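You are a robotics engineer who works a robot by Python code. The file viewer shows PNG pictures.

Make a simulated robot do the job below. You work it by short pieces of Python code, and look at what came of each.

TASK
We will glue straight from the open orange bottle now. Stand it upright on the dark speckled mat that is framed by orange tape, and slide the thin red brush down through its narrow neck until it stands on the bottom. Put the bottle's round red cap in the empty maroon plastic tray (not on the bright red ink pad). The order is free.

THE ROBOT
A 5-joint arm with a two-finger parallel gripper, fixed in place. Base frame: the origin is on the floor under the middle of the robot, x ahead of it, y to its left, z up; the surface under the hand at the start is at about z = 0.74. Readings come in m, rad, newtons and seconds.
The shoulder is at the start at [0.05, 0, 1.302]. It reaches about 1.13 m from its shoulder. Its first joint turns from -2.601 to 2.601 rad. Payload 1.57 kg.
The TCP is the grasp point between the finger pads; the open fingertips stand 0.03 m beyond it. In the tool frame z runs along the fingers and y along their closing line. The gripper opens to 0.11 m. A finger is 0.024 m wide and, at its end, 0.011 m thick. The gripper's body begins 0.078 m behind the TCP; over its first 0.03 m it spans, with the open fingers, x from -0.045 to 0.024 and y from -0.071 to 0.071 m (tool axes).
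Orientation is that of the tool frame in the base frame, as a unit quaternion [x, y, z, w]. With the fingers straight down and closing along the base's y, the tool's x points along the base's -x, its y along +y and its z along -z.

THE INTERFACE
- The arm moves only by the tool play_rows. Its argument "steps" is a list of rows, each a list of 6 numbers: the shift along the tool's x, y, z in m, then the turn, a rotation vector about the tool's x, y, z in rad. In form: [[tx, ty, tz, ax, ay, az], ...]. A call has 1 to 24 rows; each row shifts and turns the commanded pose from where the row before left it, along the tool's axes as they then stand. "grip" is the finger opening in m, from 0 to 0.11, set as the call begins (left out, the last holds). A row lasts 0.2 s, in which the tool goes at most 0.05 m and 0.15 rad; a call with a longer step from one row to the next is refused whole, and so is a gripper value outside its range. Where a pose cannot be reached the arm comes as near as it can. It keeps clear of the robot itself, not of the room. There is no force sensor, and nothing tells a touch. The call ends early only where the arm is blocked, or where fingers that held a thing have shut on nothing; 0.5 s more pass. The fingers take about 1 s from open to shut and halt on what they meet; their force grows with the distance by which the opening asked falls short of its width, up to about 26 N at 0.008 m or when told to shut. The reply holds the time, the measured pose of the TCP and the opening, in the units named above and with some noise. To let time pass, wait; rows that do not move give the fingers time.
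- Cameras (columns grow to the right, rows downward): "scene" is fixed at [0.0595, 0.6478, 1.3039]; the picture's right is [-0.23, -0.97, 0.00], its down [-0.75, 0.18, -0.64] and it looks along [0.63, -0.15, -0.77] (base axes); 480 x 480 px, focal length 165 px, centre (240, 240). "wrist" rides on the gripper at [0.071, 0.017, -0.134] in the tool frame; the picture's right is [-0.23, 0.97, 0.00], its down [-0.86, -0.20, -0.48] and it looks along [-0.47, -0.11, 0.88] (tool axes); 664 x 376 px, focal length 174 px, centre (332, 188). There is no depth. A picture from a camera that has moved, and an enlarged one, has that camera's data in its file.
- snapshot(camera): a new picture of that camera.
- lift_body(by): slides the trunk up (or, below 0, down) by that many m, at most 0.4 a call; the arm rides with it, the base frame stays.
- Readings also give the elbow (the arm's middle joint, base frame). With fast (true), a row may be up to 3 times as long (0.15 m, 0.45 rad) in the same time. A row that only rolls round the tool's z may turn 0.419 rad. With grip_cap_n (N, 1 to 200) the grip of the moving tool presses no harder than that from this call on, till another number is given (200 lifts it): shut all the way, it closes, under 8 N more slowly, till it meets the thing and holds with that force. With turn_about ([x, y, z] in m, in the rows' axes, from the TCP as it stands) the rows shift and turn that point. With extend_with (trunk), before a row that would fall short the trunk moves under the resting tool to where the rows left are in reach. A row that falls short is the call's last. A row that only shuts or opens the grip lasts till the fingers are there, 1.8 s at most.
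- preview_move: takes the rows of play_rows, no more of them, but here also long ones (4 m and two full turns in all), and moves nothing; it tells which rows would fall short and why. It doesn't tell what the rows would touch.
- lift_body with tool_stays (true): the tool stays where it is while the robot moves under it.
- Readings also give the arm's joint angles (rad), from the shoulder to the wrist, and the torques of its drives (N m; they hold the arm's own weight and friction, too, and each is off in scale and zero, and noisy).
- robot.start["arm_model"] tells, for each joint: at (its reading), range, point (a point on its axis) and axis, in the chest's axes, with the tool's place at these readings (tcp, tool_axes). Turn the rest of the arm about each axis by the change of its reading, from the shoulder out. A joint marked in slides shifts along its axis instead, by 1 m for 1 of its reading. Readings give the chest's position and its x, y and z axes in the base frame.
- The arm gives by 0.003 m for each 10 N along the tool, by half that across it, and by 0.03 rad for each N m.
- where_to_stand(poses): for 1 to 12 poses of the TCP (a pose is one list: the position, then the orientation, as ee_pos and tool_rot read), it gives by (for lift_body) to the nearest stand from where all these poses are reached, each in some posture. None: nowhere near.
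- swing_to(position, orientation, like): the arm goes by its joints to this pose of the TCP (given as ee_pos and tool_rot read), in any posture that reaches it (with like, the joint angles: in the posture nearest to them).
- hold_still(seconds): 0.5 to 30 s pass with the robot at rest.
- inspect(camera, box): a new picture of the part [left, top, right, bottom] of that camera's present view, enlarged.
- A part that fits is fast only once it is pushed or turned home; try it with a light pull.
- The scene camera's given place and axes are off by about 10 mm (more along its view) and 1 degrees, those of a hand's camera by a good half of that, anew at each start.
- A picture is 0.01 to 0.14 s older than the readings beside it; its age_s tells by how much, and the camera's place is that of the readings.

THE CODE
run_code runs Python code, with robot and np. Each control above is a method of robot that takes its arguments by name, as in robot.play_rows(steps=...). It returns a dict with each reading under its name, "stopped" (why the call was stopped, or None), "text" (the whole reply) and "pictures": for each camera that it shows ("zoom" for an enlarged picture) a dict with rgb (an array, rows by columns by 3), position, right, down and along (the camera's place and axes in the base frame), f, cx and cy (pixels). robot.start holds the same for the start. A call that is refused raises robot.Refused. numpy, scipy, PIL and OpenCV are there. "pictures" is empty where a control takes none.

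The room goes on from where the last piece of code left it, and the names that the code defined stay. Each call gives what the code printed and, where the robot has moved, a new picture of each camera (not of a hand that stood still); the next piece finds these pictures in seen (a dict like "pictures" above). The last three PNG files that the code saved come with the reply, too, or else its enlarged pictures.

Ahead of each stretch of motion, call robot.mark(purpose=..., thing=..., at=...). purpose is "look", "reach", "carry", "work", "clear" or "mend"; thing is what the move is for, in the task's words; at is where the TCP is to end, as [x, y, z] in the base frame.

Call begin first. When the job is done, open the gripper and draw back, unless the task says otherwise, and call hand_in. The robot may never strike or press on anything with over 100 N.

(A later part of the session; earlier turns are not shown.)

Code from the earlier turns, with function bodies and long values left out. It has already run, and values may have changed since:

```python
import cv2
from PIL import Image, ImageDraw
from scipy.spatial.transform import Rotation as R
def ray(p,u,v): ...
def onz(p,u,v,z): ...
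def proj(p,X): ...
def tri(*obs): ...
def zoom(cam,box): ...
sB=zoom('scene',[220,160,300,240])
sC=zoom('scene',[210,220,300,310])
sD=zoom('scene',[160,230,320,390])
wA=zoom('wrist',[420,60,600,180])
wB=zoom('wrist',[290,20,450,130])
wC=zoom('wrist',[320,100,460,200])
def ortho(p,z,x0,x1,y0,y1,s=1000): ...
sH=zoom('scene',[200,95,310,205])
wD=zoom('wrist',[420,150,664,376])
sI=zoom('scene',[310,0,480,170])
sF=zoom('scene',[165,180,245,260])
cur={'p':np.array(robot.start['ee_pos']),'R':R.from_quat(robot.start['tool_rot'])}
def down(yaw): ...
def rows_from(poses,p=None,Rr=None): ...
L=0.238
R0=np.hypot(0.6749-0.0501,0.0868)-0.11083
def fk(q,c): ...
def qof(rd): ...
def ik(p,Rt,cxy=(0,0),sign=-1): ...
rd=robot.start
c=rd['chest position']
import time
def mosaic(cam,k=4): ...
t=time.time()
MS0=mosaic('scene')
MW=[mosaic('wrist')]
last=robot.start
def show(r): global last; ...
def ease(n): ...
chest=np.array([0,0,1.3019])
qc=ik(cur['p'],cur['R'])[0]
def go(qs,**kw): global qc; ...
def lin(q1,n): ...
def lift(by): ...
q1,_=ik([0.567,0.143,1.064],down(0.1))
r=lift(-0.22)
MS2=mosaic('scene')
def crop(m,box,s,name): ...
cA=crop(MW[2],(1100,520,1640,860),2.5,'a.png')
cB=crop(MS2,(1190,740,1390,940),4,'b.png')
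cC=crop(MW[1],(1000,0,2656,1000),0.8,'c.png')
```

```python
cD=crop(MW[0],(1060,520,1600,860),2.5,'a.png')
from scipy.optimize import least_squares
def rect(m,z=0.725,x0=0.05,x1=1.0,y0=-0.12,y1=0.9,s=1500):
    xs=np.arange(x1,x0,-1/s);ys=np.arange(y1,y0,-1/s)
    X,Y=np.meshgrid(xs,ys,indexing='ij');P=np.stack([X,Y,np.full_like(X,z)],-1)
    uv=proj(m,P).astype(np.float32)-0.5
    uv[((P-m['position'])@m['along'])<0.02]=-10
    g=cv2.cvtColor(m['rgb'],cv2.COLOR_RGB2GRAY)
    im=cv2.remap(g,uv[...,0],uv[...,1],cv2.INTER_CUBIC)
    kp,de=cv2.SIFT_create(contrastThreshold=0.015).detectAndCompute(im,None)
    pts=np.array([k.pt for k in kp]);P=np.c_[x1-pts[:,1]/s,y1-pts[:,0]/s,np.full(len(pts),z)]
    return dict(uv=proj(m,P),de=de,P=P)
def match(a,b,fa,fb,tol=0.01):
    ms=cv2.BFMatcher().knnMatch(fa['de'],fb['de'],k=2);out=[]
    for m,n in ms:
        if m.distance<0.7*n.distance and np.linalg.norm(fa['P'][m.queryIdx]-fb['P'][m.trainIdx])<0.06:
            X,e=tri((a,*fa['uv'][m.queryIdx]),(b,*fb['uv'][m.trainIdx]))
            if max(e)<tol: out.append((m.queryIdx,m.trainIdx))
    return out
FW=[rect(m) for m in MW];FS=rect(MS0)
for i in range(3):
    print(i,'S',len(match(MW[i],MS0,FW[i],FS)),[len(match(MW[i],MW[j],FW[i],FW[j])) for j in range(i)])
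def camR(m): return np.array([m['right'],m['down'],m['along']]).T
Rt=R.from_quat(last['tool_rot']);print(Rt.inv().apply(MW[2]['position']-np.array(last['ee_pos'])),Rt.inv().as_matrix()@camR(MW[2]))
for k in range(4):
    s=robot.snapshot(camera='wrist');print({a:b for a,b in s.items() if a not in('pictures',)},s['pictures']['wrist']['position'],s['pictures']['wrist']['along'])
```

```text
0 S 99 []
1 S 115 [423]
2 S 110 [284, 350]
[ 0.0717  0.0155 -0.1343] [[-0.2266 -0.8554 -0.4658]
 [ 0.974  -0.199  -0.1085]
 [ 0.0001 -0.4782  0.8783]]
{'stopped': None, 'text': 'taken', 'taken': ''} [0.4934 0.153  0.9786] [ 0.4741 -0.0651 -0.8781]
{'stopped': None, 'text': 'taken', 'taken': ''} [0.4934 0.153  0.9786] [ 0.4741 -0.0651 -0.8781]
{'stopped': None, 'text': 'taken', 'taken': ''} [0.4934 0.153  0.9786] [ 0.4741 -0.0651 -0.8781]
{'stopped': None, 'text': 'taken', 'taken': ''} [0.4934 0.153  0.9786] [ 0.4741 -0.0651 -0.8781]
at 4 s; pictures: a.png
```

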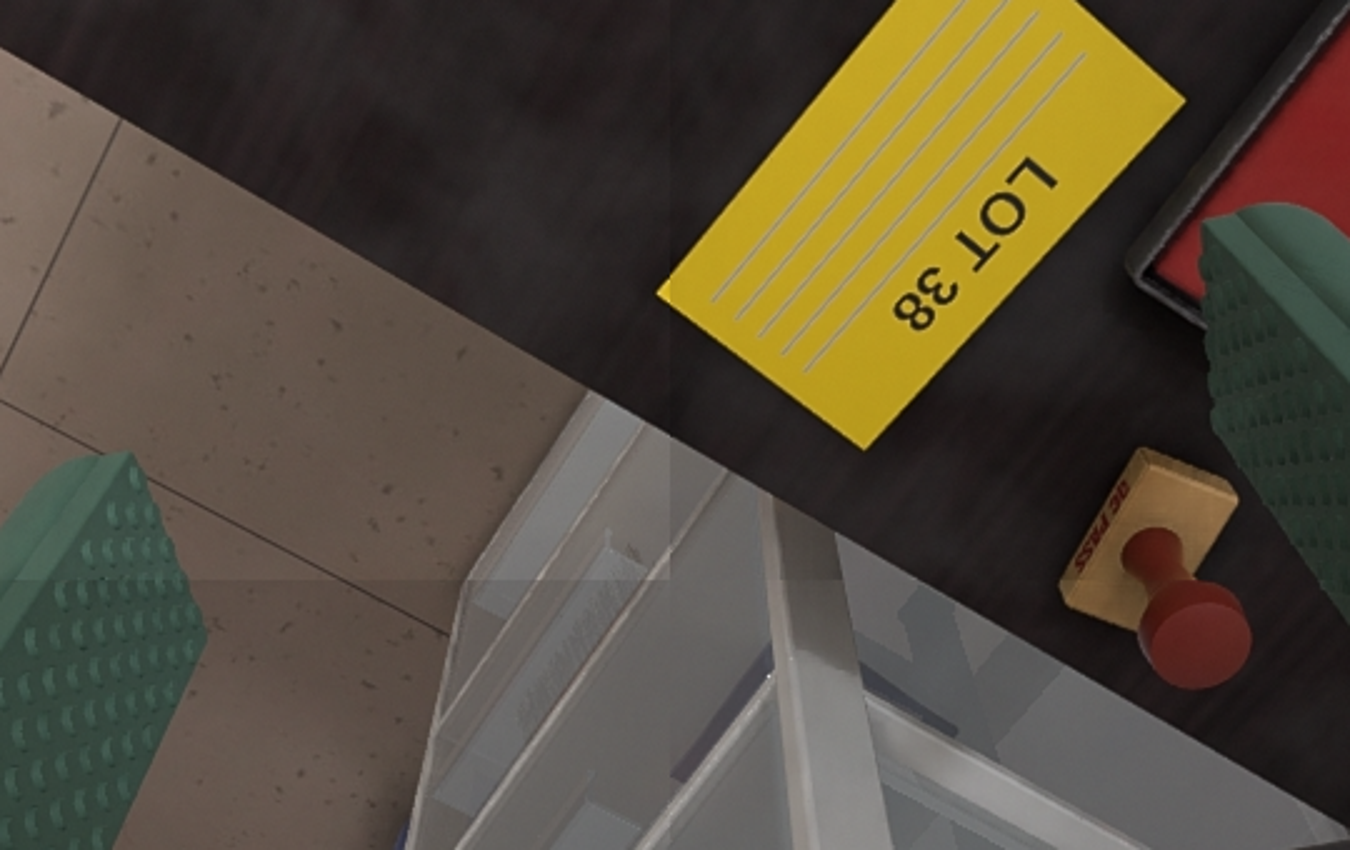

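```python
CAMP=np.array([0.071,0.0166,-0.134]); CAMR=R.from_matrix(Rt.inv().as_matrix()@camR(MW[2]))
def toolpose(m):
    Rr=R.from_matrix(camR(m))*CAMR.inv(); return np.array(m['position'])-Rr.apply(CAMP),Rr
def nrm(m,u,v): return np.array([(u-m['cx'])/m['f'],(v-m['cy'])/m['f']])
fing=[(nrm(cA,213,412),(0.012,-0.035,0.03)),(nrm(cA,900,264),(0.012,0.035,0.03)),(nrm(cA,279,600),(-0.012,-0.035,0.03)),
      (nrm(cD,132,452),(0.012,-0.055,0.03)),(nrm(cD,1201,221),(0.012,0.055,0.03)),(nrm(cD,207,637),(-0.012,-0.055,0.03)),(nrm(cD,1212,428),(-0.012,0.055,0.03))]
sfing=[(2,nrm(cB,482,396),(0.012,-0.035,0.03)),(2,nrm(cB,429,349),(-0.012,-0.035,0.03)),(2,nrm(cB,189,411),(-0.012,0.046,0.03)),(2,nrm(cB,268,452),(0.012,0.035,0.03))]
MC={}
def build_tracks():
    views=[MS0]+MW;F=[FS]+FW;par={}
    def find(a):
        while par.setdefault(a,a)!=a:a=par[a]
        return a
    for i in range(len(views)):
        for j in range(i):
            if F[i] is None or F[j] is None: continue
            if (i,j) not in MC: MC[i,j]=match(views[i],views[j],F[i],F[j])
            for a,b in MC[i,j]: par[find((i,a))]=find((j,b))
    G={}
    for k in list(par):G.setdefault(find(k),[]).append(k)
    T=[g for g in G.values() if len(set(v for v,_ in g))==len(g)]
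    O=np.full((len(T),len(views),2),np.nan)
    for t,g in enumerate(T):
        for v,a in g:O[t,v]=nrm(views[v],*F[v]['uv'][a])
    return O
def unpack(x):
    cams=[(np.array(MS0['position'])+x[6:9],R.from_rotvec(x[9:12])*R.from_matrix(camR(MS0)),x[14:16])];tools=[]
    hp=CAMP+x[:3];hR=R.from_rotvec(x[3:6])*CAMR
    for i,m in enumerate(MW):
        p,Rr=toolpose(m);e=x[16+6*i:22+6*i];p=p+e[:3];Rr=R.from_rotvec(e[3:])*Rr
        tools.append((p,Rr));cams.append((p+Rr.apply(hp),Rr*hR,x[12:14]))
    return cams,tools,hp,hR
def und(n,k): return n*(1+k[0]+k[1]*(n**2).sum(-1,keepdims=True))
def triO(O,cams):
    N=len(O);A=np.zeros((N,3,3));b=np.zeros((N,3));D=[]
    for v,(p,Rr,k) in enumerate(cams):
        ok=~np.isnan(O[:,v,0]);n=und(O[ok,v],k);d=np.c_[n,np.ones(ok.sum())]@Rr.as_matrix().T;d/=np.linalg.norm(d,axis=1,keepdims=True)
        w=(d[:,2]/(p[2]-0.72))**2
        M=(np.eye(3)-d[:,:,None]*d[:,None,:])*w[:,None,None];A[ok]+=M;b[ok]+=M@p
    X=np.linalg.solve(A+1e-12*np.eye(3),b[...,None])[...,0];E=np.full(O.shape,np.nan)
    for v,(p,Rr,k) in enumerate(cams):
        c=(X-p)@Rr.as_matrix();E[:,v]=c[:,:2]/c[:,2:]-und(O[:,v],k)
    return X,E
def solve(O,x0=None):
    sig=np.r_[[0.004]*3,[0.008]*3,[0.01]*3,[0.015]*3,0.003,0.002,0.003,0.002,np.tile([0.0006]*3+[0.002]*3,len(MW))]
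    x=np.zeros(len(sig))
    if x0 is not None:x[:len(x0)]=x0
    def res(x,O):
        cams,tools,hp,hR=unpack(x);X,E=triO(O,cams);e=E[~np.isnan(O)]*690/0.7
        e=np.sign(e)*np.sqrt(2*np.log1p(e*e/2))
        f=[]
        for n,P in fing:
            c=hR.inv().apply(np.array(P)-hp);f+=list((c[:2]/c[2]-und(n,x[12:14]))*690/2.0)
        for i,n,P in sfing:
            c=cams[0][1].inv().apply(tools[i][0]+tools[i][1].apply(P)-cams[0][0]);f+=list((c[:2]/c[2]-und(n,x[14:16]))*660/1.0)
        return np.r_[e,f,x/sig]
    for th in (4,2,None):
        s=least_squares(res,x,args=(O,),x_scale=sig,max_nfev=30);x=s.x
        X,E=triO(O,unpack(x)[0])
        if th: O=O[np.nanmax(np.abs(E),axis=(1,2))*690<th]
    nf=2*(len(fing)+len(sfing))
    print('n',len(O),'rms',np.sqrt(np.nanmean(E**2))*690,'\nfing',s.fun[-len(x)-nf:-len(x)].round(1));print(x[:6],x[6:12],x[12:16]);print(x[16:].reshape(-1,6))
    return x,X
O=build_tracks();XB,PX=solve(O)
def fix(m,v=None):
    cams,tools,hp,hR=unpack(XB)
    if v=='s':p,Rr,k=cams[0]
    elif v is None:
        p,Rr=toolpose(m);p=p+Rr.apply(hp);Rr=Rr*hR;k=XB[12:14]
    else:p,Rr,k=cams[v+1]
    c=dict(m);M=Rr.as_matrix();c.update(position=p,right=M[:,0],down=M[:,1],along=M[:,2],f=m['f']/(1+k[0]));return c
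print('cap',tri((fix(wB,0),249.5,173),(fix(cC,1),261,409),(fix(cA,2),560,256),(fix(cB,'s'),285,552)))
print('tape',tri((fix(wB,0),64,217),(fix(cC,1),107,420),(fix(MW[2],2),986,642),(fix(cB,'s'),640,533)))
print('card',tri((fix(wC,0),227,78),(fix(cC,1),302,533),(fix(cA,2),771,845),(fix(cB,'s'),37,378)))
print('corner',tri((fix(cC,1),13,536),(fix(MW[2],2),810,862),(fix(cB,'s'),769,317)))
print(np.histogram(PX[:,2],np.arange(0.71,0.77,0.002)))
```

```text
n 590 rms 0.2731271567178799 
fing [ 0.7 -1.2 -1.5 -0.5  1.2  1.   0.2 -1.4 -0.9 -0.6  0.9  0.5  0.6  2.1  0.4  0.3  0.1 -0.5  0.1 -0.9  1.5 -0.2]
[ 0.     -0.0008 -0.0027 -0.0011  0.0079 -0.007 ] [ 0.0164 -0.0167 -0.005   0.0029 -0.0085 -0.0056] [-0.0024 -0.0005 -0.0016 -0.0001]
[[-0.0003 -0.0003  0.0002  0.0001 -0.0001  0.    ]
 [-0.      0.0001 -0.0003 -0.0004 -0.001  -0.0003]
 [ 0.0002  0.0002  0.0001 -0.0002  0.002   0.0008]]
cap (array([0.5655, 0.1415, 0.755 ]), [0.0003, 0.0004, 0.001, 0.0008])
tape (array([0.561 , 0.018 , 0.7407]), [0.0005, 0.0003, 0.0005, 0.0007])
card (array([0.6758, 0.1633, 0.7402]), [0.0004, 0.0002, 0.0004, 0.0002])
corner (array([ 0.647 , -0.0912,  0.7399]), [0.0009, 0.0006, 0.0007])
(array([  0,   0,   0,   0,   0,   1,   0,   0,   0,   0,   2,   0,   1,   8,  15, 308,  20,   9,  10,  19,  18,  13,  25,  30,  21,  22,  12,  16,
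        12,   1]), array([0.71 , 0.712, 0.714, 0.716, 0.718, 0.72 , 0.722, 0.724, 0.726, 0.728, 0.73 , 0.732, 0.734, 0.736, 0.738, 0.74 , 0.742, 0.744, 0.746, 0.748,
       0.75 , 0.752, 0.754, 0.756, 0.758, 0.76 , 0.762, 0.764, 0.766, 0.768, 0.77 ]))
at 4 s; pictures: none, as the robot has not moved
```

```python
fC=fix(cC,1)
print('tray',tri((fix(sF,'s'),251,101),(fix(wA,0),449,309),(fC,796,676)),tri((fix(sF,'s'),193,156),(fix(wA,0),570,203),(fC,895,600)),tri((fix(wA,0),446,109),(fC,787,518)),onz(fix(sF,'s'),398,142,0.757))
print('bottle top',tri((fix(sB,'s'),231,78),(fix(wA,0),470,218),(fC,741,682)))
print('ring',tri((fix(sB,'s'),229.5,101),(fix(wA,0),430,210),(fC,721,665)))
print('brush',tri((fix(sC,'s'),30,206.5),(fC,1017,140)),tri((fix(sC,'s'),427,206),(fC,570,67)))
print('fan hub',tri((fix(sH,'s'),230,220),(fix(wD,0),481,146)))
print('mat',[onz(fix(sD,'s'),*p,0.742) for p in [(209,71),(400,155),(296,449),(62,284)]])
print('wall edge',onz(fC,1050,522,0.74),onz(fC,760,700,0.74))
for z in (0.8,0.82,0.84):
    for m,pts in ((fix(sF,'s'),[(30,320),(70,232),(140,185),(240,170),(330,195),(383,275),(350,355),(280,405),(190,425),(90,405)]),(fC,[(905,440),(925,495),(1010,520),(1150,485),(1260,410),(950,320),(1050,205),(1170,120),(1290,86)])):
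        P=np.array([onz(m,*p,z)[:2] for p in pts]);s=np.linalg.lstsq(np.c_[2*P,np.ones(len(P))],(P**2).sum(1),rcond=None)[0];print('basket',z,s[:2],np.sqrt(s[2]+s[:2]@s[:2]))
robot.mark(purpose='reach',thing='round red cap',at=[0.566,0.143,0.773])
lift(-0.071)
r=robot.play_rows(steps=[[0]*6],grip=0.0,grip_cap_n=12);show(r)
z1=zoom('wrist',[250,130,410,220]);z2=zoom('scene',[275,175,355,255])
```

```text
tray (array([0.8779, 0.6296, 0.7537]), [0.0016, 0.0015, 0.0011]) (array([0.801 , 0.6872, 0.7575]), [0.0029, 0.0009, 0.0023]) (array([0.7092, 0.5722, 0.753 ]), [0.0025, 0.0025]) [0.7825 0.5106 0.757 ]
bottle top (array([0.7145, 0.3966, 0.946 ]), [0.001, 0.0006, 0.0013])
ring (array([0.7139, 0.3967, 0.9293]), [0.0007, 0.0005, 0.0007])
brush (array([0.4631, 0.6416, 0.7445]), [0.0003, 0.0003]) (array([0.3915, 0.3522, 0.7467]), [0.0009, 0.0009])
fan hub (array([0.8593, 0.384 , 1.0053]), [0.0011, 0.0011])
mat [array([0.4756, 0.5814, 0.742 ]), array([0.2975, 0.3806, 0.742 ]), array([0.067 , 0.5865, 0.742 ]), array([0.2474, 0.781 , 0.742 ])]
wall edge [0.7454 0.8075 0.74  ] [0.9171 0.616  0.74  ]
basket 0.8 [0.6007 0.6832] 0.12505764832378502
basket 0.8 [0.5863 0.7078] 0.1258269578839865
basket 0.82 [0.5797 0.6811] 0.12004431121344081
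basket 0.82 [0.5817 0.6801] 0.119550394896857
basket 0.84 [0.5586 0.679 ] 0.1150309741030973
basket 0.84 [0.5771 0.6524] 0.11327383190972885
None 5.7 [0.5668, 0.1439, 0.7735] [-0.048, 0.999, -0.001, 0.0] open 0.0699 q [ 0.271  0.537 -0.002 -1.573  0.175] chest [0.0001, -0.0003, 1.0115] tq [-0.26, 0.04, 0.06, -0.32, -0.08, -0.01, 0.04]
  aimed [0.567 0.143 0.773]
None 8.0 [0.5664, 0.1439, 0.7733] [-0.048, 0.999, -0.001, 0.0] open 0.0349 q [ 0.272  0.536 -0.002 -1.573  0.175] chest [0.0001, -0.0003, 1.0115] tq [-0.31, 0.05, 0.06, -0.42, -0.03, -0.03, 0.01]
at 8 s; pictures: scene, wrist, 130_zoom.png, 131_zoom.png
```

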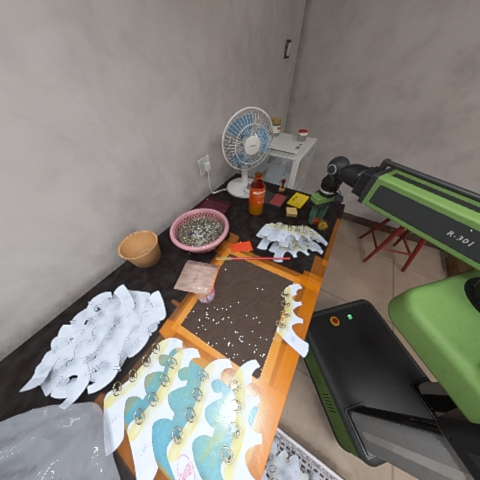

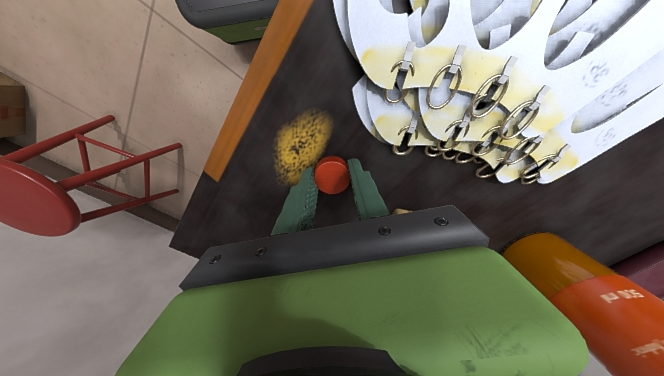

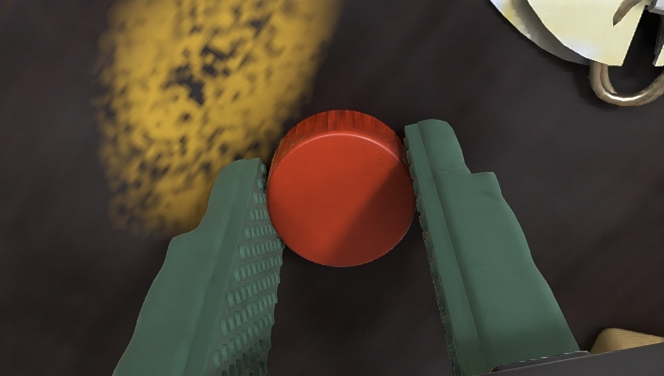

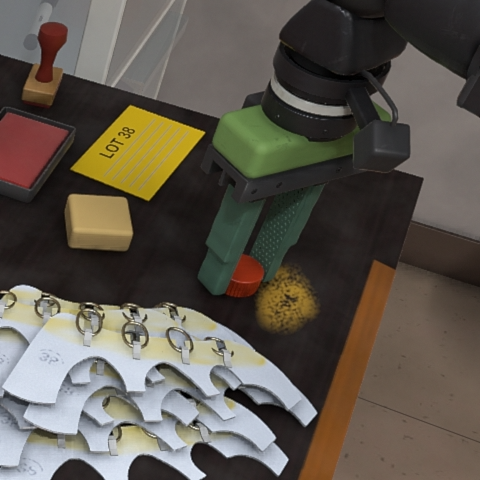

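```python
fH=fix(sH,'s');fD=fix(wD,0)
rimS=[(99,215),(108,160),(135,107),(175,71),(225,54),(270,68),(303,108),(318,160),(105,260),(130,302),(175,326)]
rimW=[(560,346),(610,358),(655,365)]
inS=[(235,127),(190,150),(163,215),(175,280),(215,300),(265,275),(298,200),(285,150)]
inW=[(400,96),(480,90),(560,108),(630,150),(620,238),(560,244),(490,235),(430,211)]
def circ_res(c,n,rad,obs):
    out=[]
    for m,pts in obs:
        for p in pts:
            o,d=ray(m,*p);t=np.linspace(0,2*np.pi,720);a=np.cross(n,[0,1,0.01]);a/=np.linalg.norm(a);b=np.cross(n,a)
            P=c+rad*(np.cos(t)[:,None]*a+np.sin(t)[:,None]*b)-o
            out.append(np.min(np.linalg.norm(P-np.outer(P@d,d),axis=1)))
    return out
def f(x):
    n=np.array([-1,x[3],x[4]]);n/=np.linalg.norm(n)
    return np.r_[circ_res(x[:3],n,x[5],[(fH,rimS),(fD,rimW)]),circ_res(x[:3]+n*x[6],n,x[7],[(fH,inS),(fD,inW)]),np.cross(np.array([0.8593,0.384,1.0053])-x[:3],n)]
s=least_squares(f,[0.91,0.40,1.0,-0.2,0,0.15,0.04,0.09]);print(s.x,np.abs(s.fun).max())
fanc=s.x[:3];fann=np.array([-1,*s.x[3:5]]);fann/=np.linalg.norm(fann);fanr=s.x[5];fand=np.linalg.norm(np.array([0.8593,0.384,1.0053])-fanc)
a=np.cross(fann,[0,0,1]);a/=np.linalg.norm(a);b=np.cross(fann,a);print(fanc+fanr*a,fanc-fanr*a,fand)
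FAN=np.array([fanc+fanr*np.cos(e)*(np.cos(t)*a+np.sin(t)*b)+fann*fand*np.sin(e) for t in np.linspace(0,6.28,72) for e in np.linspace(-1.5,1.5,25)])
def boxd(P,p,Rr,lo,hi):
    Q=Rr.inv().apply(P-p);return np.linalg.norm(np.maximum(0,np.maximum(np.array(lo)-Q,Q-np.array(hi))),axis=1).min()
def clear(P,p,Rr,o=0.05):
    return np.array([boxd(P,p,Rr,[-0.012,-o/2-0.018,-0.078],[0.012,o/2+0.018,0.03]),boxd(P,p,Rr,[-0.045,-0.075,-0.135],[0.035,0.075,-0.078]),boxd(P,p,Rr,[0,-0.03,-0.18],[0.1,0.05,-0.12]),boxd(P,p,Rr,[-0.06,-0.06,-0.3],[0.06,0.06,-0.135])])
def cyl(c,r,z0,z1): return np.array([[c[0]+r*np.cos(t),c[1]+r*np.sin(t),z] for t in np.linspace(0,6.28,48) for z in np.linspace(z0,z1,12)])
def bottle(c): return np.r_[cyl(c,0.034,0.74,0.9),cyl(c,0.018,0.9,0.947)]
BASK=cyl((0.581,0.681),0.122,0.78,0.825)
for yaw in (0.5,0.1,-0.2):
    q=np.array([np.radians(38.9),0.899,0,-np.pi/2+0.13,np.radians(38.9)-yaw])
    for dz in (0,0.07,0.14,0.22):
        p,Rr=fk(q,chest+[0,0,dz]);print(yaw,p,clear(FAN,p,Rr),clear(bottle((0.714,0.397)),p,Rr).min(),clear(BASK,p,Rr).min())
z1=zoom('scene',[320,140,480,300])
```

```text
[ 0.9031  0.39    1.0023 -0.2045  0.0285  0.1312  0.0393  0.0819] 0.003015542131228193
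[0.8768 0.5186 1.0023] [0.9294 0.2615 1.0023] 0.04429646104767291
0.5 [0.7738 0.5839 0.775 ] [0.1182 0.0537 0.1029 0.0452] 0.06319744222804112 0.02615369846728244
0.5 [0.7738 0.5839 0.845 ] [0.0879 0.036  0.0976 0.0444] 0.08141714529903159 0.053583976280935
0.5 [0.7738 0.5839 0.915 ] [0.0765 0.0332 0.0981 0.0521] 0.1034818252546315 0.08084952532657448
0.5 [0.7738 0.5839 0.995 ] [0.0734 0.0481 0.1188 0.0879] 0.14365649868090638 0.1499742817346573
0.1 [0.7738 0.5839 0.775 ] [0.1248 0.0609 0.1122 0.0437] 0.06609097305893417 0.03814383817204995
0.1 [0.7738 0.5839 0.845 ] [0.0962 0.0468 0.1066 0.0396] 0.07302354586784288 0.06449781027200005
0.1 [0.7738 0.5839 0.915 ] [0.0856 0.0419 0.1069 0.0449] 0.09499563875853127 0.08998546737370715
0.1 [0.7738 0.5839 0.995 ] [0.081  0.0525 0.1256 0.0766] 0.13610944243554038 0.15626531402131313
-0.2 [0.7738 0.5839 0.775 ] [0.134  0.0791 0.1206 0.0571] 0.07301858346644743 0.05399331353172181
-0.2 [0.7738 0.5839 0.845 ] [0.1067 0.0663 0.1149 0.0517] 0.07990397388748029 0.07613342882511566
-0.2 [0.7738 0.5839 0.915 ] [0.0963 0.0612 0.1151 0.0558] 0.10152666954025008 0.09969013062060436
-0.2 [0.7738 0.5839 0.995 ] [0.0915 0.0693 0.1329 0.0818] 0.13579424886907296 0.16213133752002987
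at 8 s; pictures: 133_zoom.png
```

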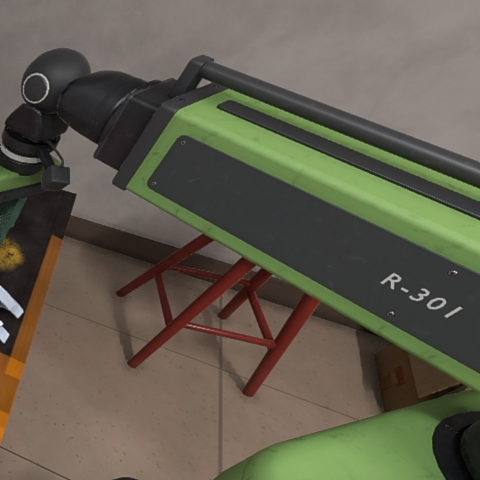

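```python
def bez(cs,n):
    cs=[np.array(c,float) for c in cs];out=[]
    for s in ease(n):
        P=cs
        while len(P)>1:P=[a*(1-s)+b*s for a,b in zip(P[:-1],P[1:])]
        out.append(P[0])
    return out
azT=np.radians(38.9)
qT=np.array([azT,0.899,0,-np.pi/2+0.14,azT+0.15])
path=bez([qc,[0.66,0.54,0,-np.pi/2,0.55],[0.72,0.68,0,-np.pi/2+0.05,0.8],qT],15)
for q in path:
    p,Rr=fk(q,chest+[0,0,0.13]);print(p,clear(FAN,p,Rr).min().round(3),clear(bottle((0.714,0.397)),p,Rr).min().round(3),clear(BASK,p,Rr).min().round(3))
def prev(qs):
    rows=rows_from([fk(q,chest) for q in qs],*fk(qc,chest));a=np.array(rows)
    print('max step',np.linalg.norm(a[:,:3],axis=1).max(),np.linalg.norm(a[:,3:],axis=1).max(),robot.preview_move(steps=rows)['text'])
prev(path)
```

```text
[0.5613 0.1659 0.903 ] 0.279 0.176 0.351
[0.5551 0.1933 0.903 ] 0.275 0.16 0.326
[0.5496 0.2242 0.903 ] 0.272 0.144 0.295
[0.5461 0.2575 0.903 ] 0.268 0.13 0.263
[0.5462 0.2925 0.903 ] 0.261 0.119 0.229
[0.5511 0.3285 0.903 ] 0.251 0.11 0.194
[0.5618 0.3652 0.9031] 0.237 0.098 0.158
[0.5785 0.4017 0.9032] 0.22 0.083 0.124
[0.6011 0.4373 0.9034] 0.198 0.065 0.092
[0.6286 0.4711 0.9036] 0.174 0.046 0.069
[0.6594 0.502  0.9039] 0.147 0.035 0.059
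[0.6917 0.5293 0.9043] 0.119 0.044 0.059
[0.7231 0.5524 0.9046] 0.093 0.063 0.065
[0.7517 0.5711 0.905 ] 0.069 0.082 0.078
[0.7756 0.5854 0.9053] 0.051 0.098 0.094
max step 0.0436729875262045 0.032184627186283676 every row is in reach
at 8 s; pictures: scene, wrist
```

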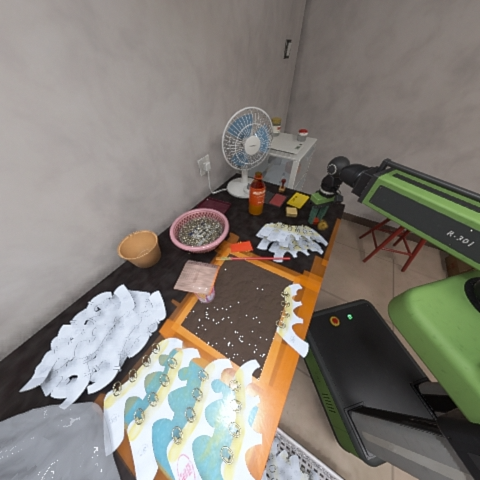

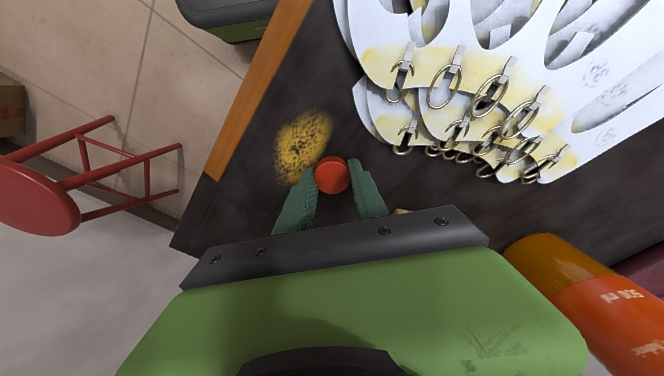

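```python
path=bez([qc,[0.68,0.54,0,-np.pi/2,0.55],[0.755,0.68,0,-np.pi/2+0.05,0.8],qT],15)
print(np.min([[clear(P,*fk(q,chest+[0,0,0.14])).min() for P in (FAN,bottle((0.714,0.397)),BASK)] for q in path],0))
robot.mark(purpose='carry',thing='round red cap',at=[0.776,0.585,0.78])
lift(0.14)
r=go(path)
MW.append(mosaic('wrist'));FW.append(rect(MW[-1]))
c3=crop(MW[-1],(0,0,2656,1100),0.5,'a.png')
s3=zoom('scene',[170,120,290,240]);Image.fromarray(s3['rgb']).resize((960,960)).save('b.png')
```

```text
[0.0525 0.0496 0.0634]
None 10.2 [0.5656, 0.1435, 0.9118] [-0.048, 0.999, -0.001, 0.0] open 0.0349 q [ 0.271  0.536 -0.002 -1.573  0.175] chest [-0.0003, -0.0012, 1.151] tq [0.09, 0.04, 0.07, -0.16, 0.0, -0.02, 0.01]
  aimed [0.567 0.143 0.913]
None 12.3 [0.5717, 0.4151, 0.9133] [-0.006, 1.0, 0.016, 0.016] open 0.0349 q [ 0.67   0.654  0.005 -1.525  0.658] chest [-0.0009, 0.0007, 1.1511] tq [0.28, 0.04, 0.06, 0.26, 0.12, 0.09, -0.04]
  aimed [0.7756 0.5854 0.9153] [ 0.6789  0.899   0.     -1.4308  0.8289]
at 12 s; pictures: scene, wrist, a.png, b.png
```

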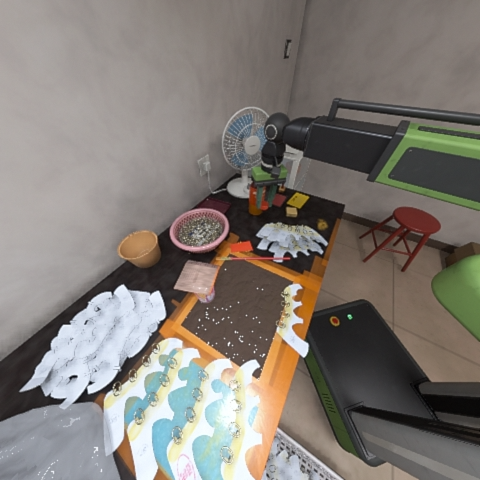

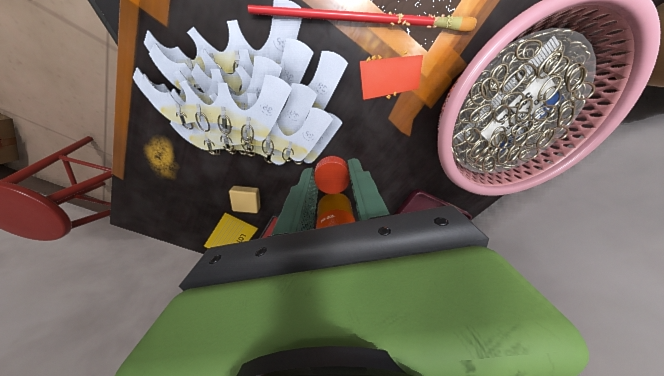

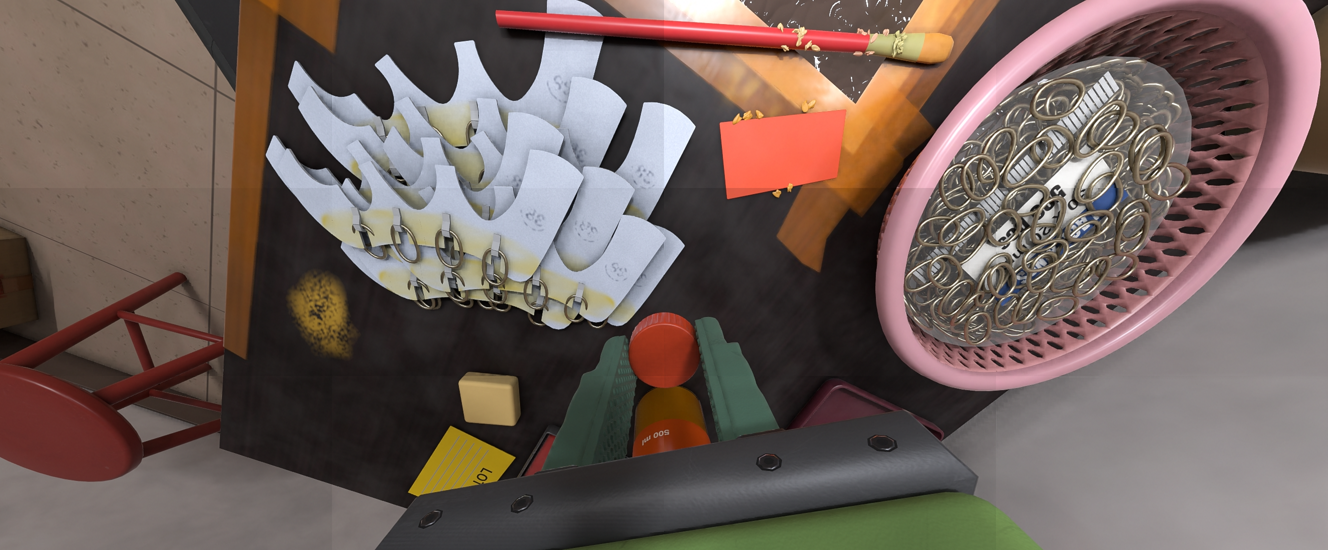

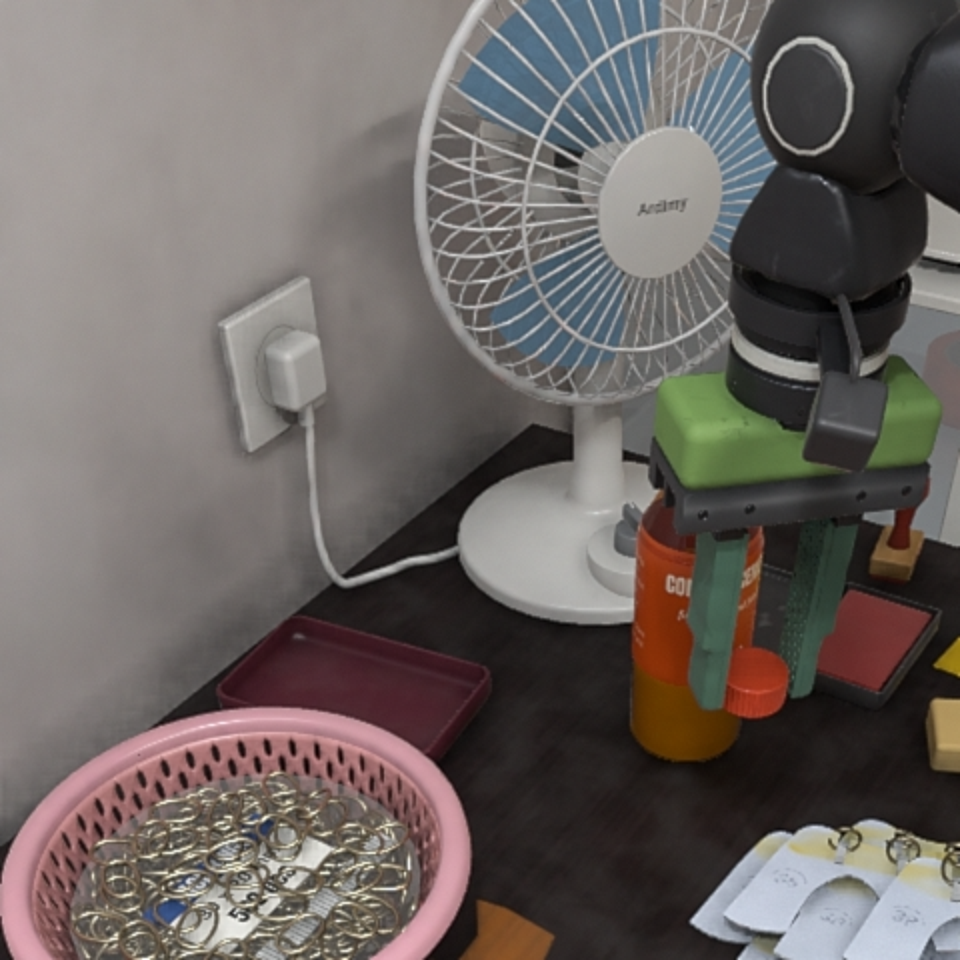

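```python
print(r['text']);print(r.keys())
for q in path: print(q,fk(q,chest)[0])
```

```text
time_s: 12.3
ee_pos: [0.5717, 0.4151, 0.9133]
tool_rot: [-0.006, 1.0, 0.016, 0.016]
opening: 0.0349
joint angles: [-0.67, 0.0, 0.0, 0.134, 0.005, -1.525, 0.658]
joint torques: [0.28, 0.04, 0.06, 0.26, 0.12, 0.09, -0.04]
elbow: [0.4866, 0.3452, 1.1508]
out of reach, approached as far as the arm can: row 9 (row 9: the arm can't take that pose from this posture; short by 0.041 m and 0.035 rad)
joints allow a turn about the tool's z of: [2.269, -3.665]
trunk travel left (down, up): [-0.646, 0.324]
chest position: [-0.0009, 0.0007, 1.1511]
chest axes: [[1.0, 0.0, 0.0001], [0.0, 1.0, 0.0001], [-0.0001, -0.0001, 1.0]]
dict_keys(['stopped', 'text', 'time_s', 'ee_pos', 'tool_rot', 'opening', 'joint angles', 'joint torques', 'elbow', 'out of reach, approached as far as the arm can', "joints allow a turn about the tool's z of", 'trunk travel left (down, up)', 'chest position', 'chest axes', 'pictures'])
[ 0.3161  0.5374  0.     -1.5706  0.2135] [0.5609 0.1671 0.913 ]
[ 0.3708  0.5404  0.     -1.5696  0.2675] [0.5541 0.1959 0.913 ]
[ 0.4303  0.5467  0.     -1.5676  0.3296] [0.5477 0.2284 0.913 ]
[ 0.4906  0.5572  0.     -1.5639  0.3971] [0.543  0.2633 0.913 ]
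[ 0.5478  0.5729  0.     -1.5583  0.467 ] [0.5417 0.2999 0.913 ]
[ 0.5983  0.5943  0.     -1.5505  0.536 ] [0.5451 0.3375 0.913 ]
[ 0.6398  0.6214  0.     -1.5404  0.601 ] [0.5544 0.3753 0.9131]
[ 0.6709  0.6536  0.     -1.5282  0.6593] [0.57   0.4127 0.9132]
[ 0.6915  0.69    0.     -1.5142  0.7091] [0.592  0.4486 0.9134]
[ 0.7024  0.729   0.     -1.4991  0.7495] [0.6195 0.4819 0.9136]
[ 0.7052  0.7687  0.     -1.4834  0.7801] [0.6512 0.5117 0.9139]
[ 0.7022  0.8073  0.     -1.468   0.8019] [0.6851 0.5372 0.9143]
[ 0.6954  0.8429  0.     -1.4537  0.8162] [0.7186 0.5579 0.9146]
[ 0.6871  0.8739  0.     -1.4411  0.8246] [0.7495 0.5738 0.915 ]
[ 0.6789  0.899   0.     -1.4308  0.8289] [0.7756 0.5854 0.9153]
at 12 s; pictures: none, as the robot has not moved
```

```python
qc=np.array(path[7])
def okrows(rows): return robot.preview_move(steps=rows)['text'].startswith('every')
for dz in (-0.004,-0.003,-0.002,-0.0015,-0.001,-0.0005,0,0.0005,0.001,0.0015,0.002,0.003,0.004):
    rows=rows_from([fk(q,chest+[0,0,dz]) for q in path[8:]],*fk(qc,chest))
    print(dz,okrows([[0,0,-dz,0,0,0]]),robot.preview_move(steps=rows)['text'][:60])
print(fk(qc,chest)[1].as_quat(),fk(qof(last),last['chest position'])[1].as_quat(),toolpose(MW[-1])[1].as_quat(),toolpose(MW[-1])[0])
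```

```text
-0.004 False would fall short: row 1, 4, 7 (row 1: the arm can't take tha
-0.003 False would fall short: row 1, 4, 7 (row 1: the arm can't take tha
-0.002 True would fall short: row 2, 4, 7 (row 2: the arm can't take tha
-0.0015 True would fall short: row 3, 5 (row 3: the arm can't take that p
-0.001 True would fall short: row 3, 6 (row 3: the arm can't take that p
-0.0005 True would fall short: row 3 (row 3: the arm can't take that pose
0 True would fall short: row 5 (row 5: the arm can't take that pose
0.0005 True would fall short: row 5 (row 5: the arm can't take that pose
0.001 True would fall short: row 6 (row 6: the arm can't take that pose
0.0015 True would fall short: row 7 (row 7: joint 2 at its end (1 is at 
0.002 True would fall short: row 7 (row 7: joint 2 at its end (1 is at 
0.003 True would fall short: row 1, 5 (row 1: the arm can't take that p
0.004 False would fall short: row 1, 4, 7 (row 1: the arm can't take tha
[-0.0058  0.9998  0.0131  0.0168] [-0.0059  0.9997  0.0161  0.0165] [-0.0057  0.9997  0.0159  0.0169] [0.5716 0.4148 0.9144]
at 12 s; pictures: scene, wrist
```

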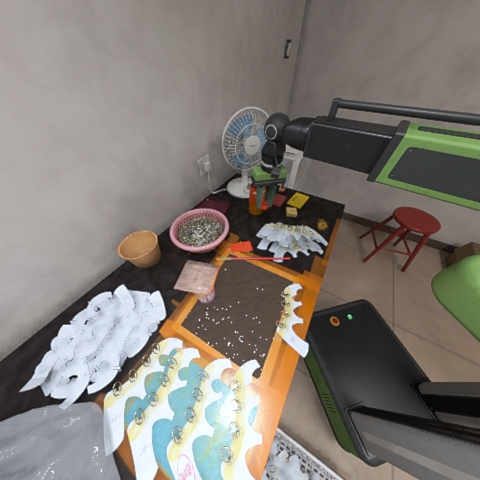

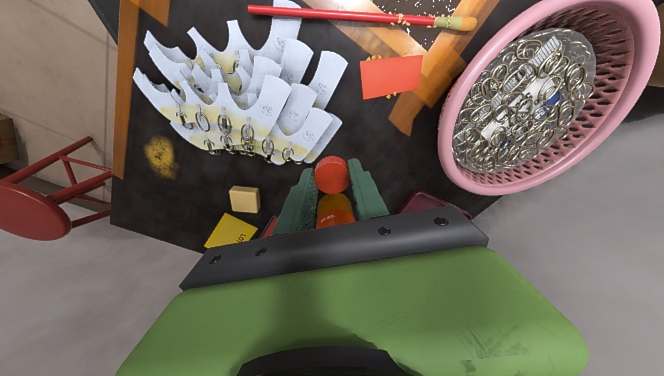

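```python
def sync():
    global qc,chest
    chest=np.array(last['chest position']); qc=qof(last)
def mkrows(qs,tilt=(0,0),dz=0):
    p0,Rr=fk(qc,chest);Rr=R.from_rotvec([tilt[0],tilt[1],0])*Rr
    return rows_from([fk(q,chest+[0,0,dz]) for q in qs],p0,Rr)
def plan(qs):
    best=None
    for tilt in [(0,0),(0.003,0),(-0.003,0),(0,0.003),(0,-0.003),(0.003,0.003),(-0.003,0.003),(0.003,-0.003),(-0.003,-0.003)]:
        ok=[dz for dz in np.arange(-0.003,0.0031,0.00075) if okrows(mkrows(qs,tilt,dz))]
        if best is None or len(ok)>len(best[1]):best=(tilt,ok)
        if len(ok)>=5:break
    print('  plan',best[0],np.array(best[1]))
    if len(best[1])<2:
        print(robot.preview_move(steps=mkrows(qs))['text']);raise RuntimeError('no plan')
    return mkrows(qs,best[0],float(np.median(best[1])))
def go(qs,**kw):
    rows=plan(qs);aim=fk(qs[-1],chest)[0]
    r=robot.play_rows(steps=rows,**kw);show(r);sync();print('  aimed',aim,np.array(qs[-1]))
    if r['stopped'] or 'out of reach' in r['text']: print(r['text']);raise RuntimeError('short')
    return r
def lift(by):
    r=robot.lift_body(by=float(by));show(r);sync()
    if r['stopped']: print(r['text']);raise RuntimeError('stopped')
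    return r
sync();qT[1]=0.897
rest=bez([qc,[0.735,0.76,0,-1.48,0.79],qT],9)
print(np.min([[clear(P,*fk(q,chest)).min() for P in (FAN,bottle((0.714,0.397)),BASK)] for q in rest],0))
robot.mark(purpose='carry',thing='round red cap',at=[0.776,0.585,0.78])
r=go(rest)
MW.append(mosaic('wrist'));FW.append(rect(MW[-1]))
c4=crop(MW[-1],(0,0,2656,1100),0.5,'a.png')
s4=zoom('scene',[170,120,290,240]);Image.fromarray(s4['rgb']).resize((960,960)).save('b.png')
```

```text
[0.0548 0.0514 0.0631]
  plan (-0.003, 0.003) [0.0015 0.0022 0.003 ]
None 14.6 [0.7729, 0.5836, 0.9154] [0.075, 0.995, 0.049, 0.052] open 0.0349 q [ 0.681  0.897 -0.002 -1.429  0.831] chest [-0.0009, 0.0009, 1.1508] tq [0.09, 0.04, 0.05, -0.44, 0.01, 0.18, 0.02]
  aimed [0.7731 0.5848 0.9155] [ 0.6789  0.897   0.     -1.4308  0.8289]
at 15 s; pictures: scene, wrist, a.png, b.png
```

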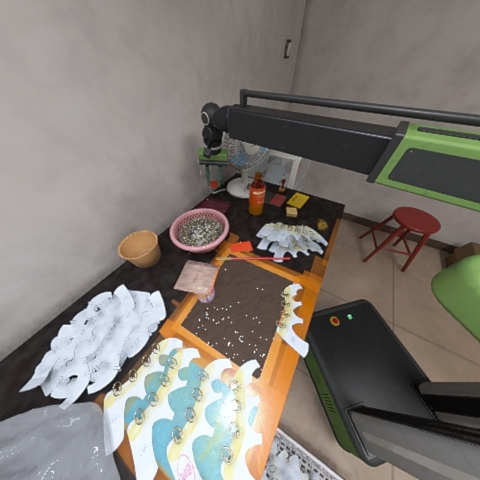

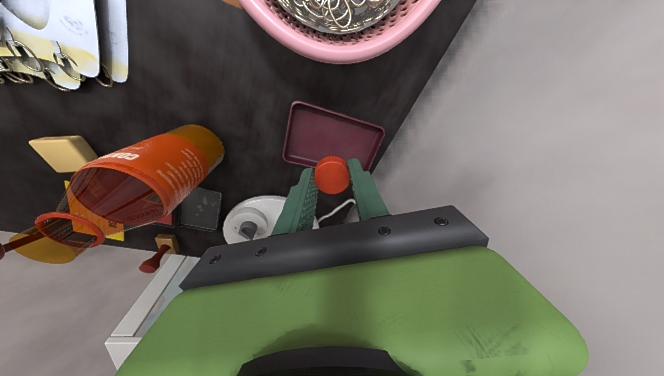

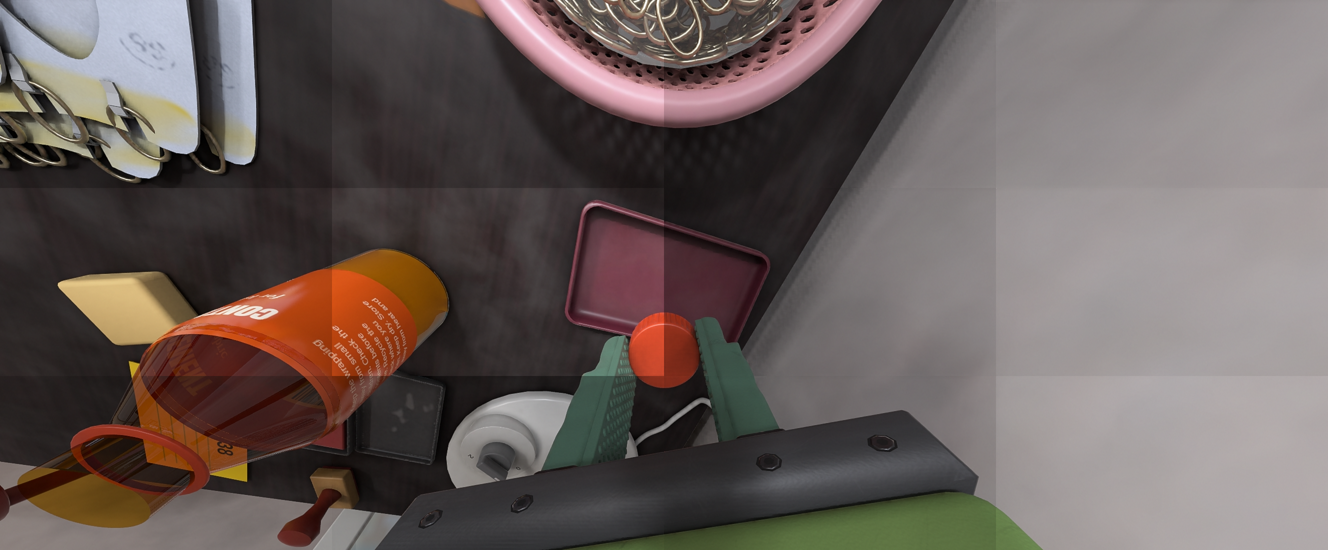

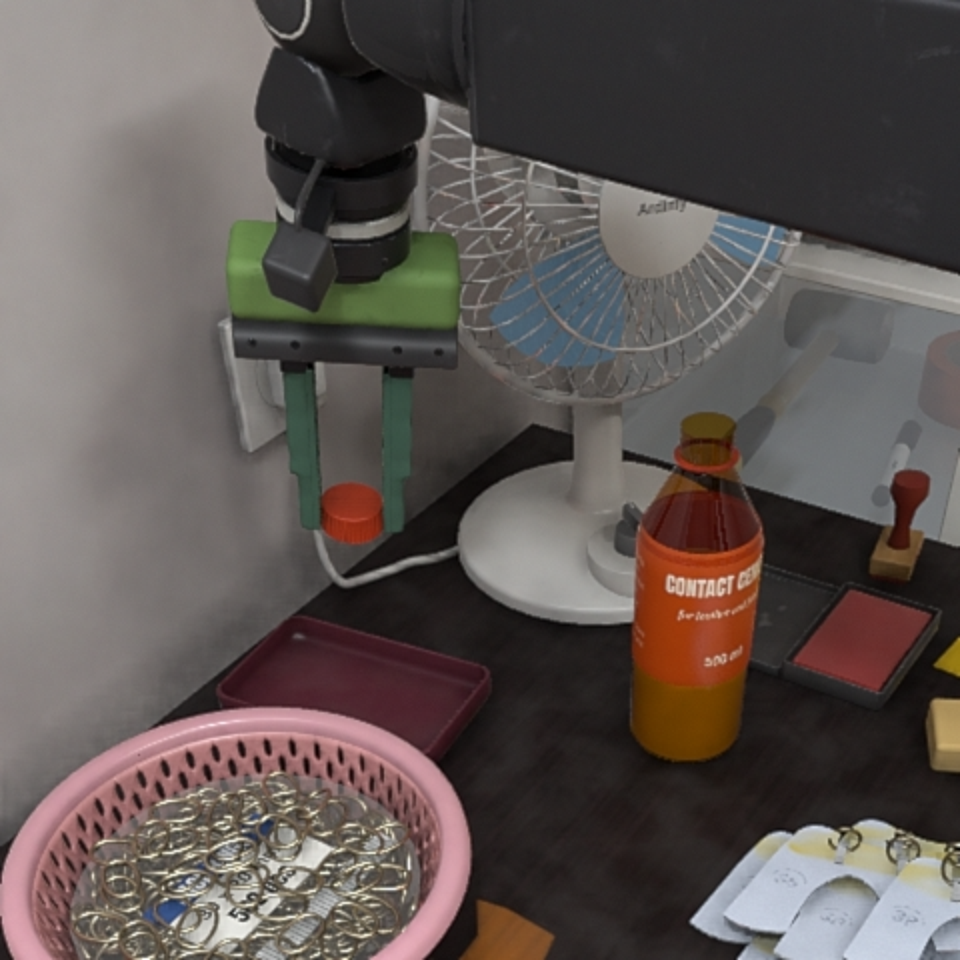

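```python
O=build_tracks();XB,PX=solve(O,XB)
def edge(m,uv,az,c):
    o,d=ray(fix(m,'s'),*uv);Rz=R.from_euler('z',-az);o=Rz.apply(o-np.array(c)-[0.05,0,0]);d=Rz.apply(d)
    return [ (o+d*(w-o[1])/d[1]).round(3) for w in (0.04,0.05,0.06,0.07)]
print(edge(s4,(237,71.5),qc[0],chest),edge(s4,(480,136),qc[0],chest),edge(sI,(240,187),0.138,[0,0,1.3014]),sep='\n')
p,Rr=fk(qc,chest);capb=p+Rr.apply([0,0,0.0333]);print('cap bottom centre',capb)
f4=fix(c4,4);print([onz(f4,*u,0.756) for u in [(588,200),(774,258),(563,320)]])
B=np.array([0.714-0.05,0.397]);print('bottle in arm frame',R.from_euler('z',-qc[0]).apply([*B,0]))
print('ring',tri((fix(sB,'s'),229.5,101),(fix(wA,0),430,210),(fix(cC,1),721,665),(f4,143,457)))
```

```text
n 796 rms 0.26529401004122655 
fing [ 0.7 -1.2 -1.5 -0.6  1.3  0.9  0.3 -1.3 -1.  -0.7  1.   0.5  0.5  1.9  0.5  0.   0.1 -0.7  0.1 -0.9  1.5 -0.3]
[ 0.0004 -0.0012 -0.0027 -0.0032  0.0057 -0.0067] [ 0.0159 -0.0176 -0.0041  0.0072 -0.0105 -0.0067] [-0.0018  0.0003 -0.0018  0.0001]
[[-0.0001 -0.0004  0.0005 -0.0001 -0.0003 -0.    ]
 [-0.      0.0001 -0.0002 -0.0003 -0.001  -0.0006]
 [ 0.0005  0.0006 -0.0002  0.0005  0.0014  0.0003]
 [-0.0004  0.      0.0001 -0.0001  0.0013  0.0001]
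 [ 0.     -0.0003 -0.0002 -0.0005 -0.0006  0.0005]]
[array([ 0.791,  0.04 , -0.034]), array([ 0.782,  0.05 , -0.029]), array([ 0.773,  0.06 , -0.025]), array([ 0.765,  0.07 , -0.021])]
[array([ 0.586,  0.04 , -0.033]), array([ 0.582,  0.05 , -0.028]), array([ 0.578,  0.06 , -0.024]), array([ 0.574,  0.07 , -0.02 ])]
[array([ 0.527,  0.04 , -0.037]), array([ 0.52 ,  0.05 , -0.037]), array([ 0.513,  0.06 , -0.036]), array([ 0.506,  0.07 , -0.035])]
cap bottom centre [0.7762 0.5893 0.8823]
[array([0.7084, 0.5699, 0.756 ]), array([0.8053, 0.6934, 0.756 ]), array([0.7833, 0.5066, 0.756 ])]
bottle in arm frame [ 0.7658 -0.1096  0.    ]
ring (array([0.7138, 0.3969, 0.9302]), [0.0009, 0.0002, 0.0008, 0.0012])
at 15 s; pictures: none, as the robot has not moved
```

```python
robot.mark(purpose='carry',thing='round red cap',at=[0.773,0.584,0.778])
lift(-0.137)
z1=zoom('wrist',[230,110,430,230])
robot.mark(purpose='clear',thing='round red cap',at=[0.773,0.584,1.005])
r=robot.play_rows(steps=[[0]*6],grip=0.056);show(r);sync()
z2=zoom('wrist',[230,110,430,230]);z3=zoom('scene',[175,160,255,240])
```

```text
None 16.6 [0.7734, 0.5841, 0.7788] [0.076, 0.994, 0.049, 0.052] open 0.035 q [ 0.681  0.895 -0.002 -1.428  0.833] chest [-0.0003, -0.0006, 1.0134] tq [-0.26, 0.04, 0.05, -1.0, 0.1, -0.26, 0.0]
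None 17.1 [0.7706, 0.5834, 0.7793] [0.076, 0.995, 0.046, 0.052] open 0.0558 q [ 0.681  0.897 -0.005 -1.431  0.833] chest [-0.0003, -0.0005, 1.0137] tq [-0.08, 0.04, 0.06, -0.36, 0.01, -0.02, 0.04]
at 17 s; pictures: scene, wrist, 286_zoom.png, 288_zoom.png, 289_zoom.png
```

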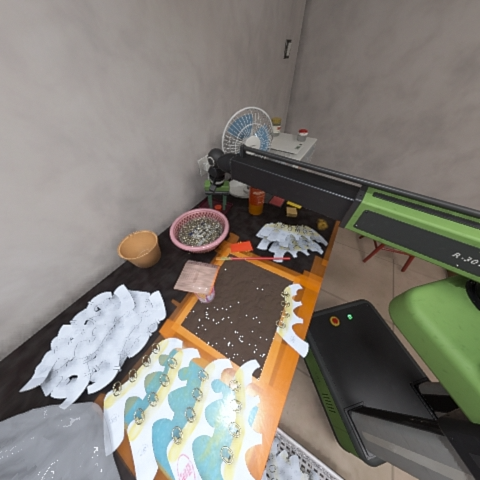

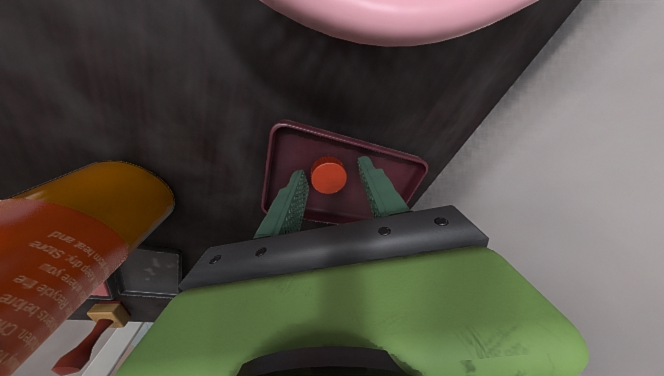

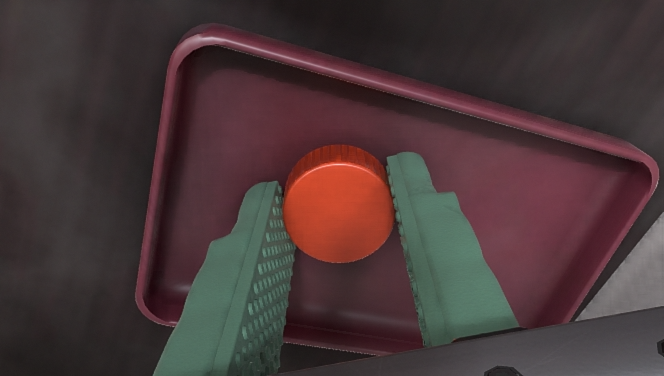

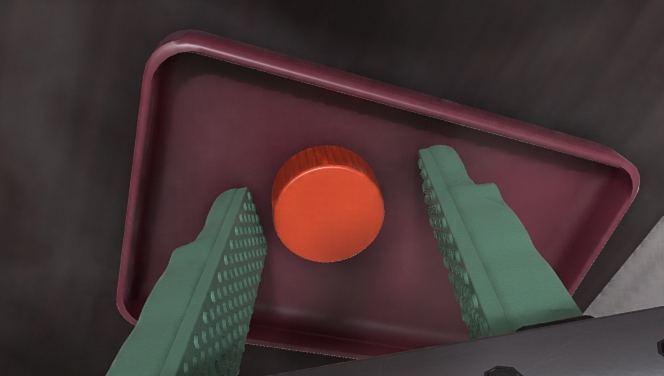

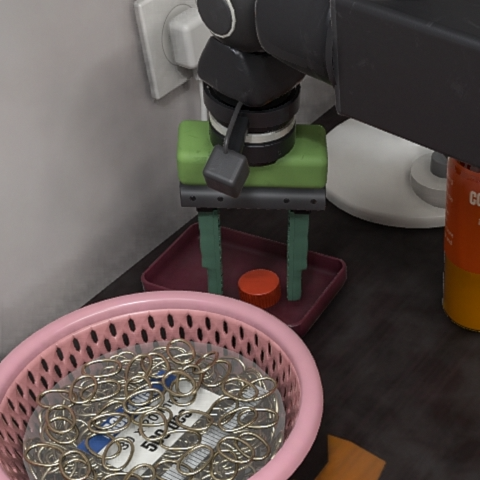

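```python
BC=np.array([0.7139,0.3967])
def drawc(m,circles,name,s=1):
    im=Image.fromarray(m['rgb']);im=im.resize((im.size[0]*s,im.size[1]*s),Image.BICUBIC);d=ImageDraw.Draw(im)
    for c,rr in circles:
        t=np.linspace(0,2*np.pi,60);P=np.array(c)+rr*np.c_[np.cos(t),np.sin(t),0*t]
        for u in proj(m,P)*s: d.ellipse([u[0]-0.7,u[1]-0.7,u[0]+0.7,u[1]+0.7],fill=(0,255,255))
    im.save(name)
cs=[([*BC,0.946],0.0145),([*BC,0.9295],0.0175),([*BC,0.882],0.0335),([*BC,0.742],0.0335)]
drawc(fix(sB,'s'),cs,'a.png',2)
drawc(fix(crop(MW[4],(0,470,960,1100),1.4,None),4),cs,'b.png',1)
drawc(fix(wA,0),cs,'c.png',2)
f3=fix(c3,3)
print('brush',tri((fix(sC,'s'),30,206.5),(fix(cC,1),1017,140),(f3,953,48)),tri((fix(sC,'s'),427,206),(fix(cC,1),570,67),(f3,496,19)))
for u,v0,v1 in ((520,11,29),(700,20,42),(860,32,53),(925,33,64)): print(np.linalg.norm(onz(f3,u,v0,0.745)-onz(f3,u,v1,0.745)))
```

```text
brush (array([0.4641, 0.6425, 0.7455]), [0.0002, 0.0004, 0.0003]) (array([0.392 , 0.3529, 0.747 ]), [0.0008, 0.001, 0.0005])
0.008412563763353777
0.010451019567147127
0.010732703262130789
0.016601466369171557
at 17 s; pictures: a.png, b.png, c.png
```

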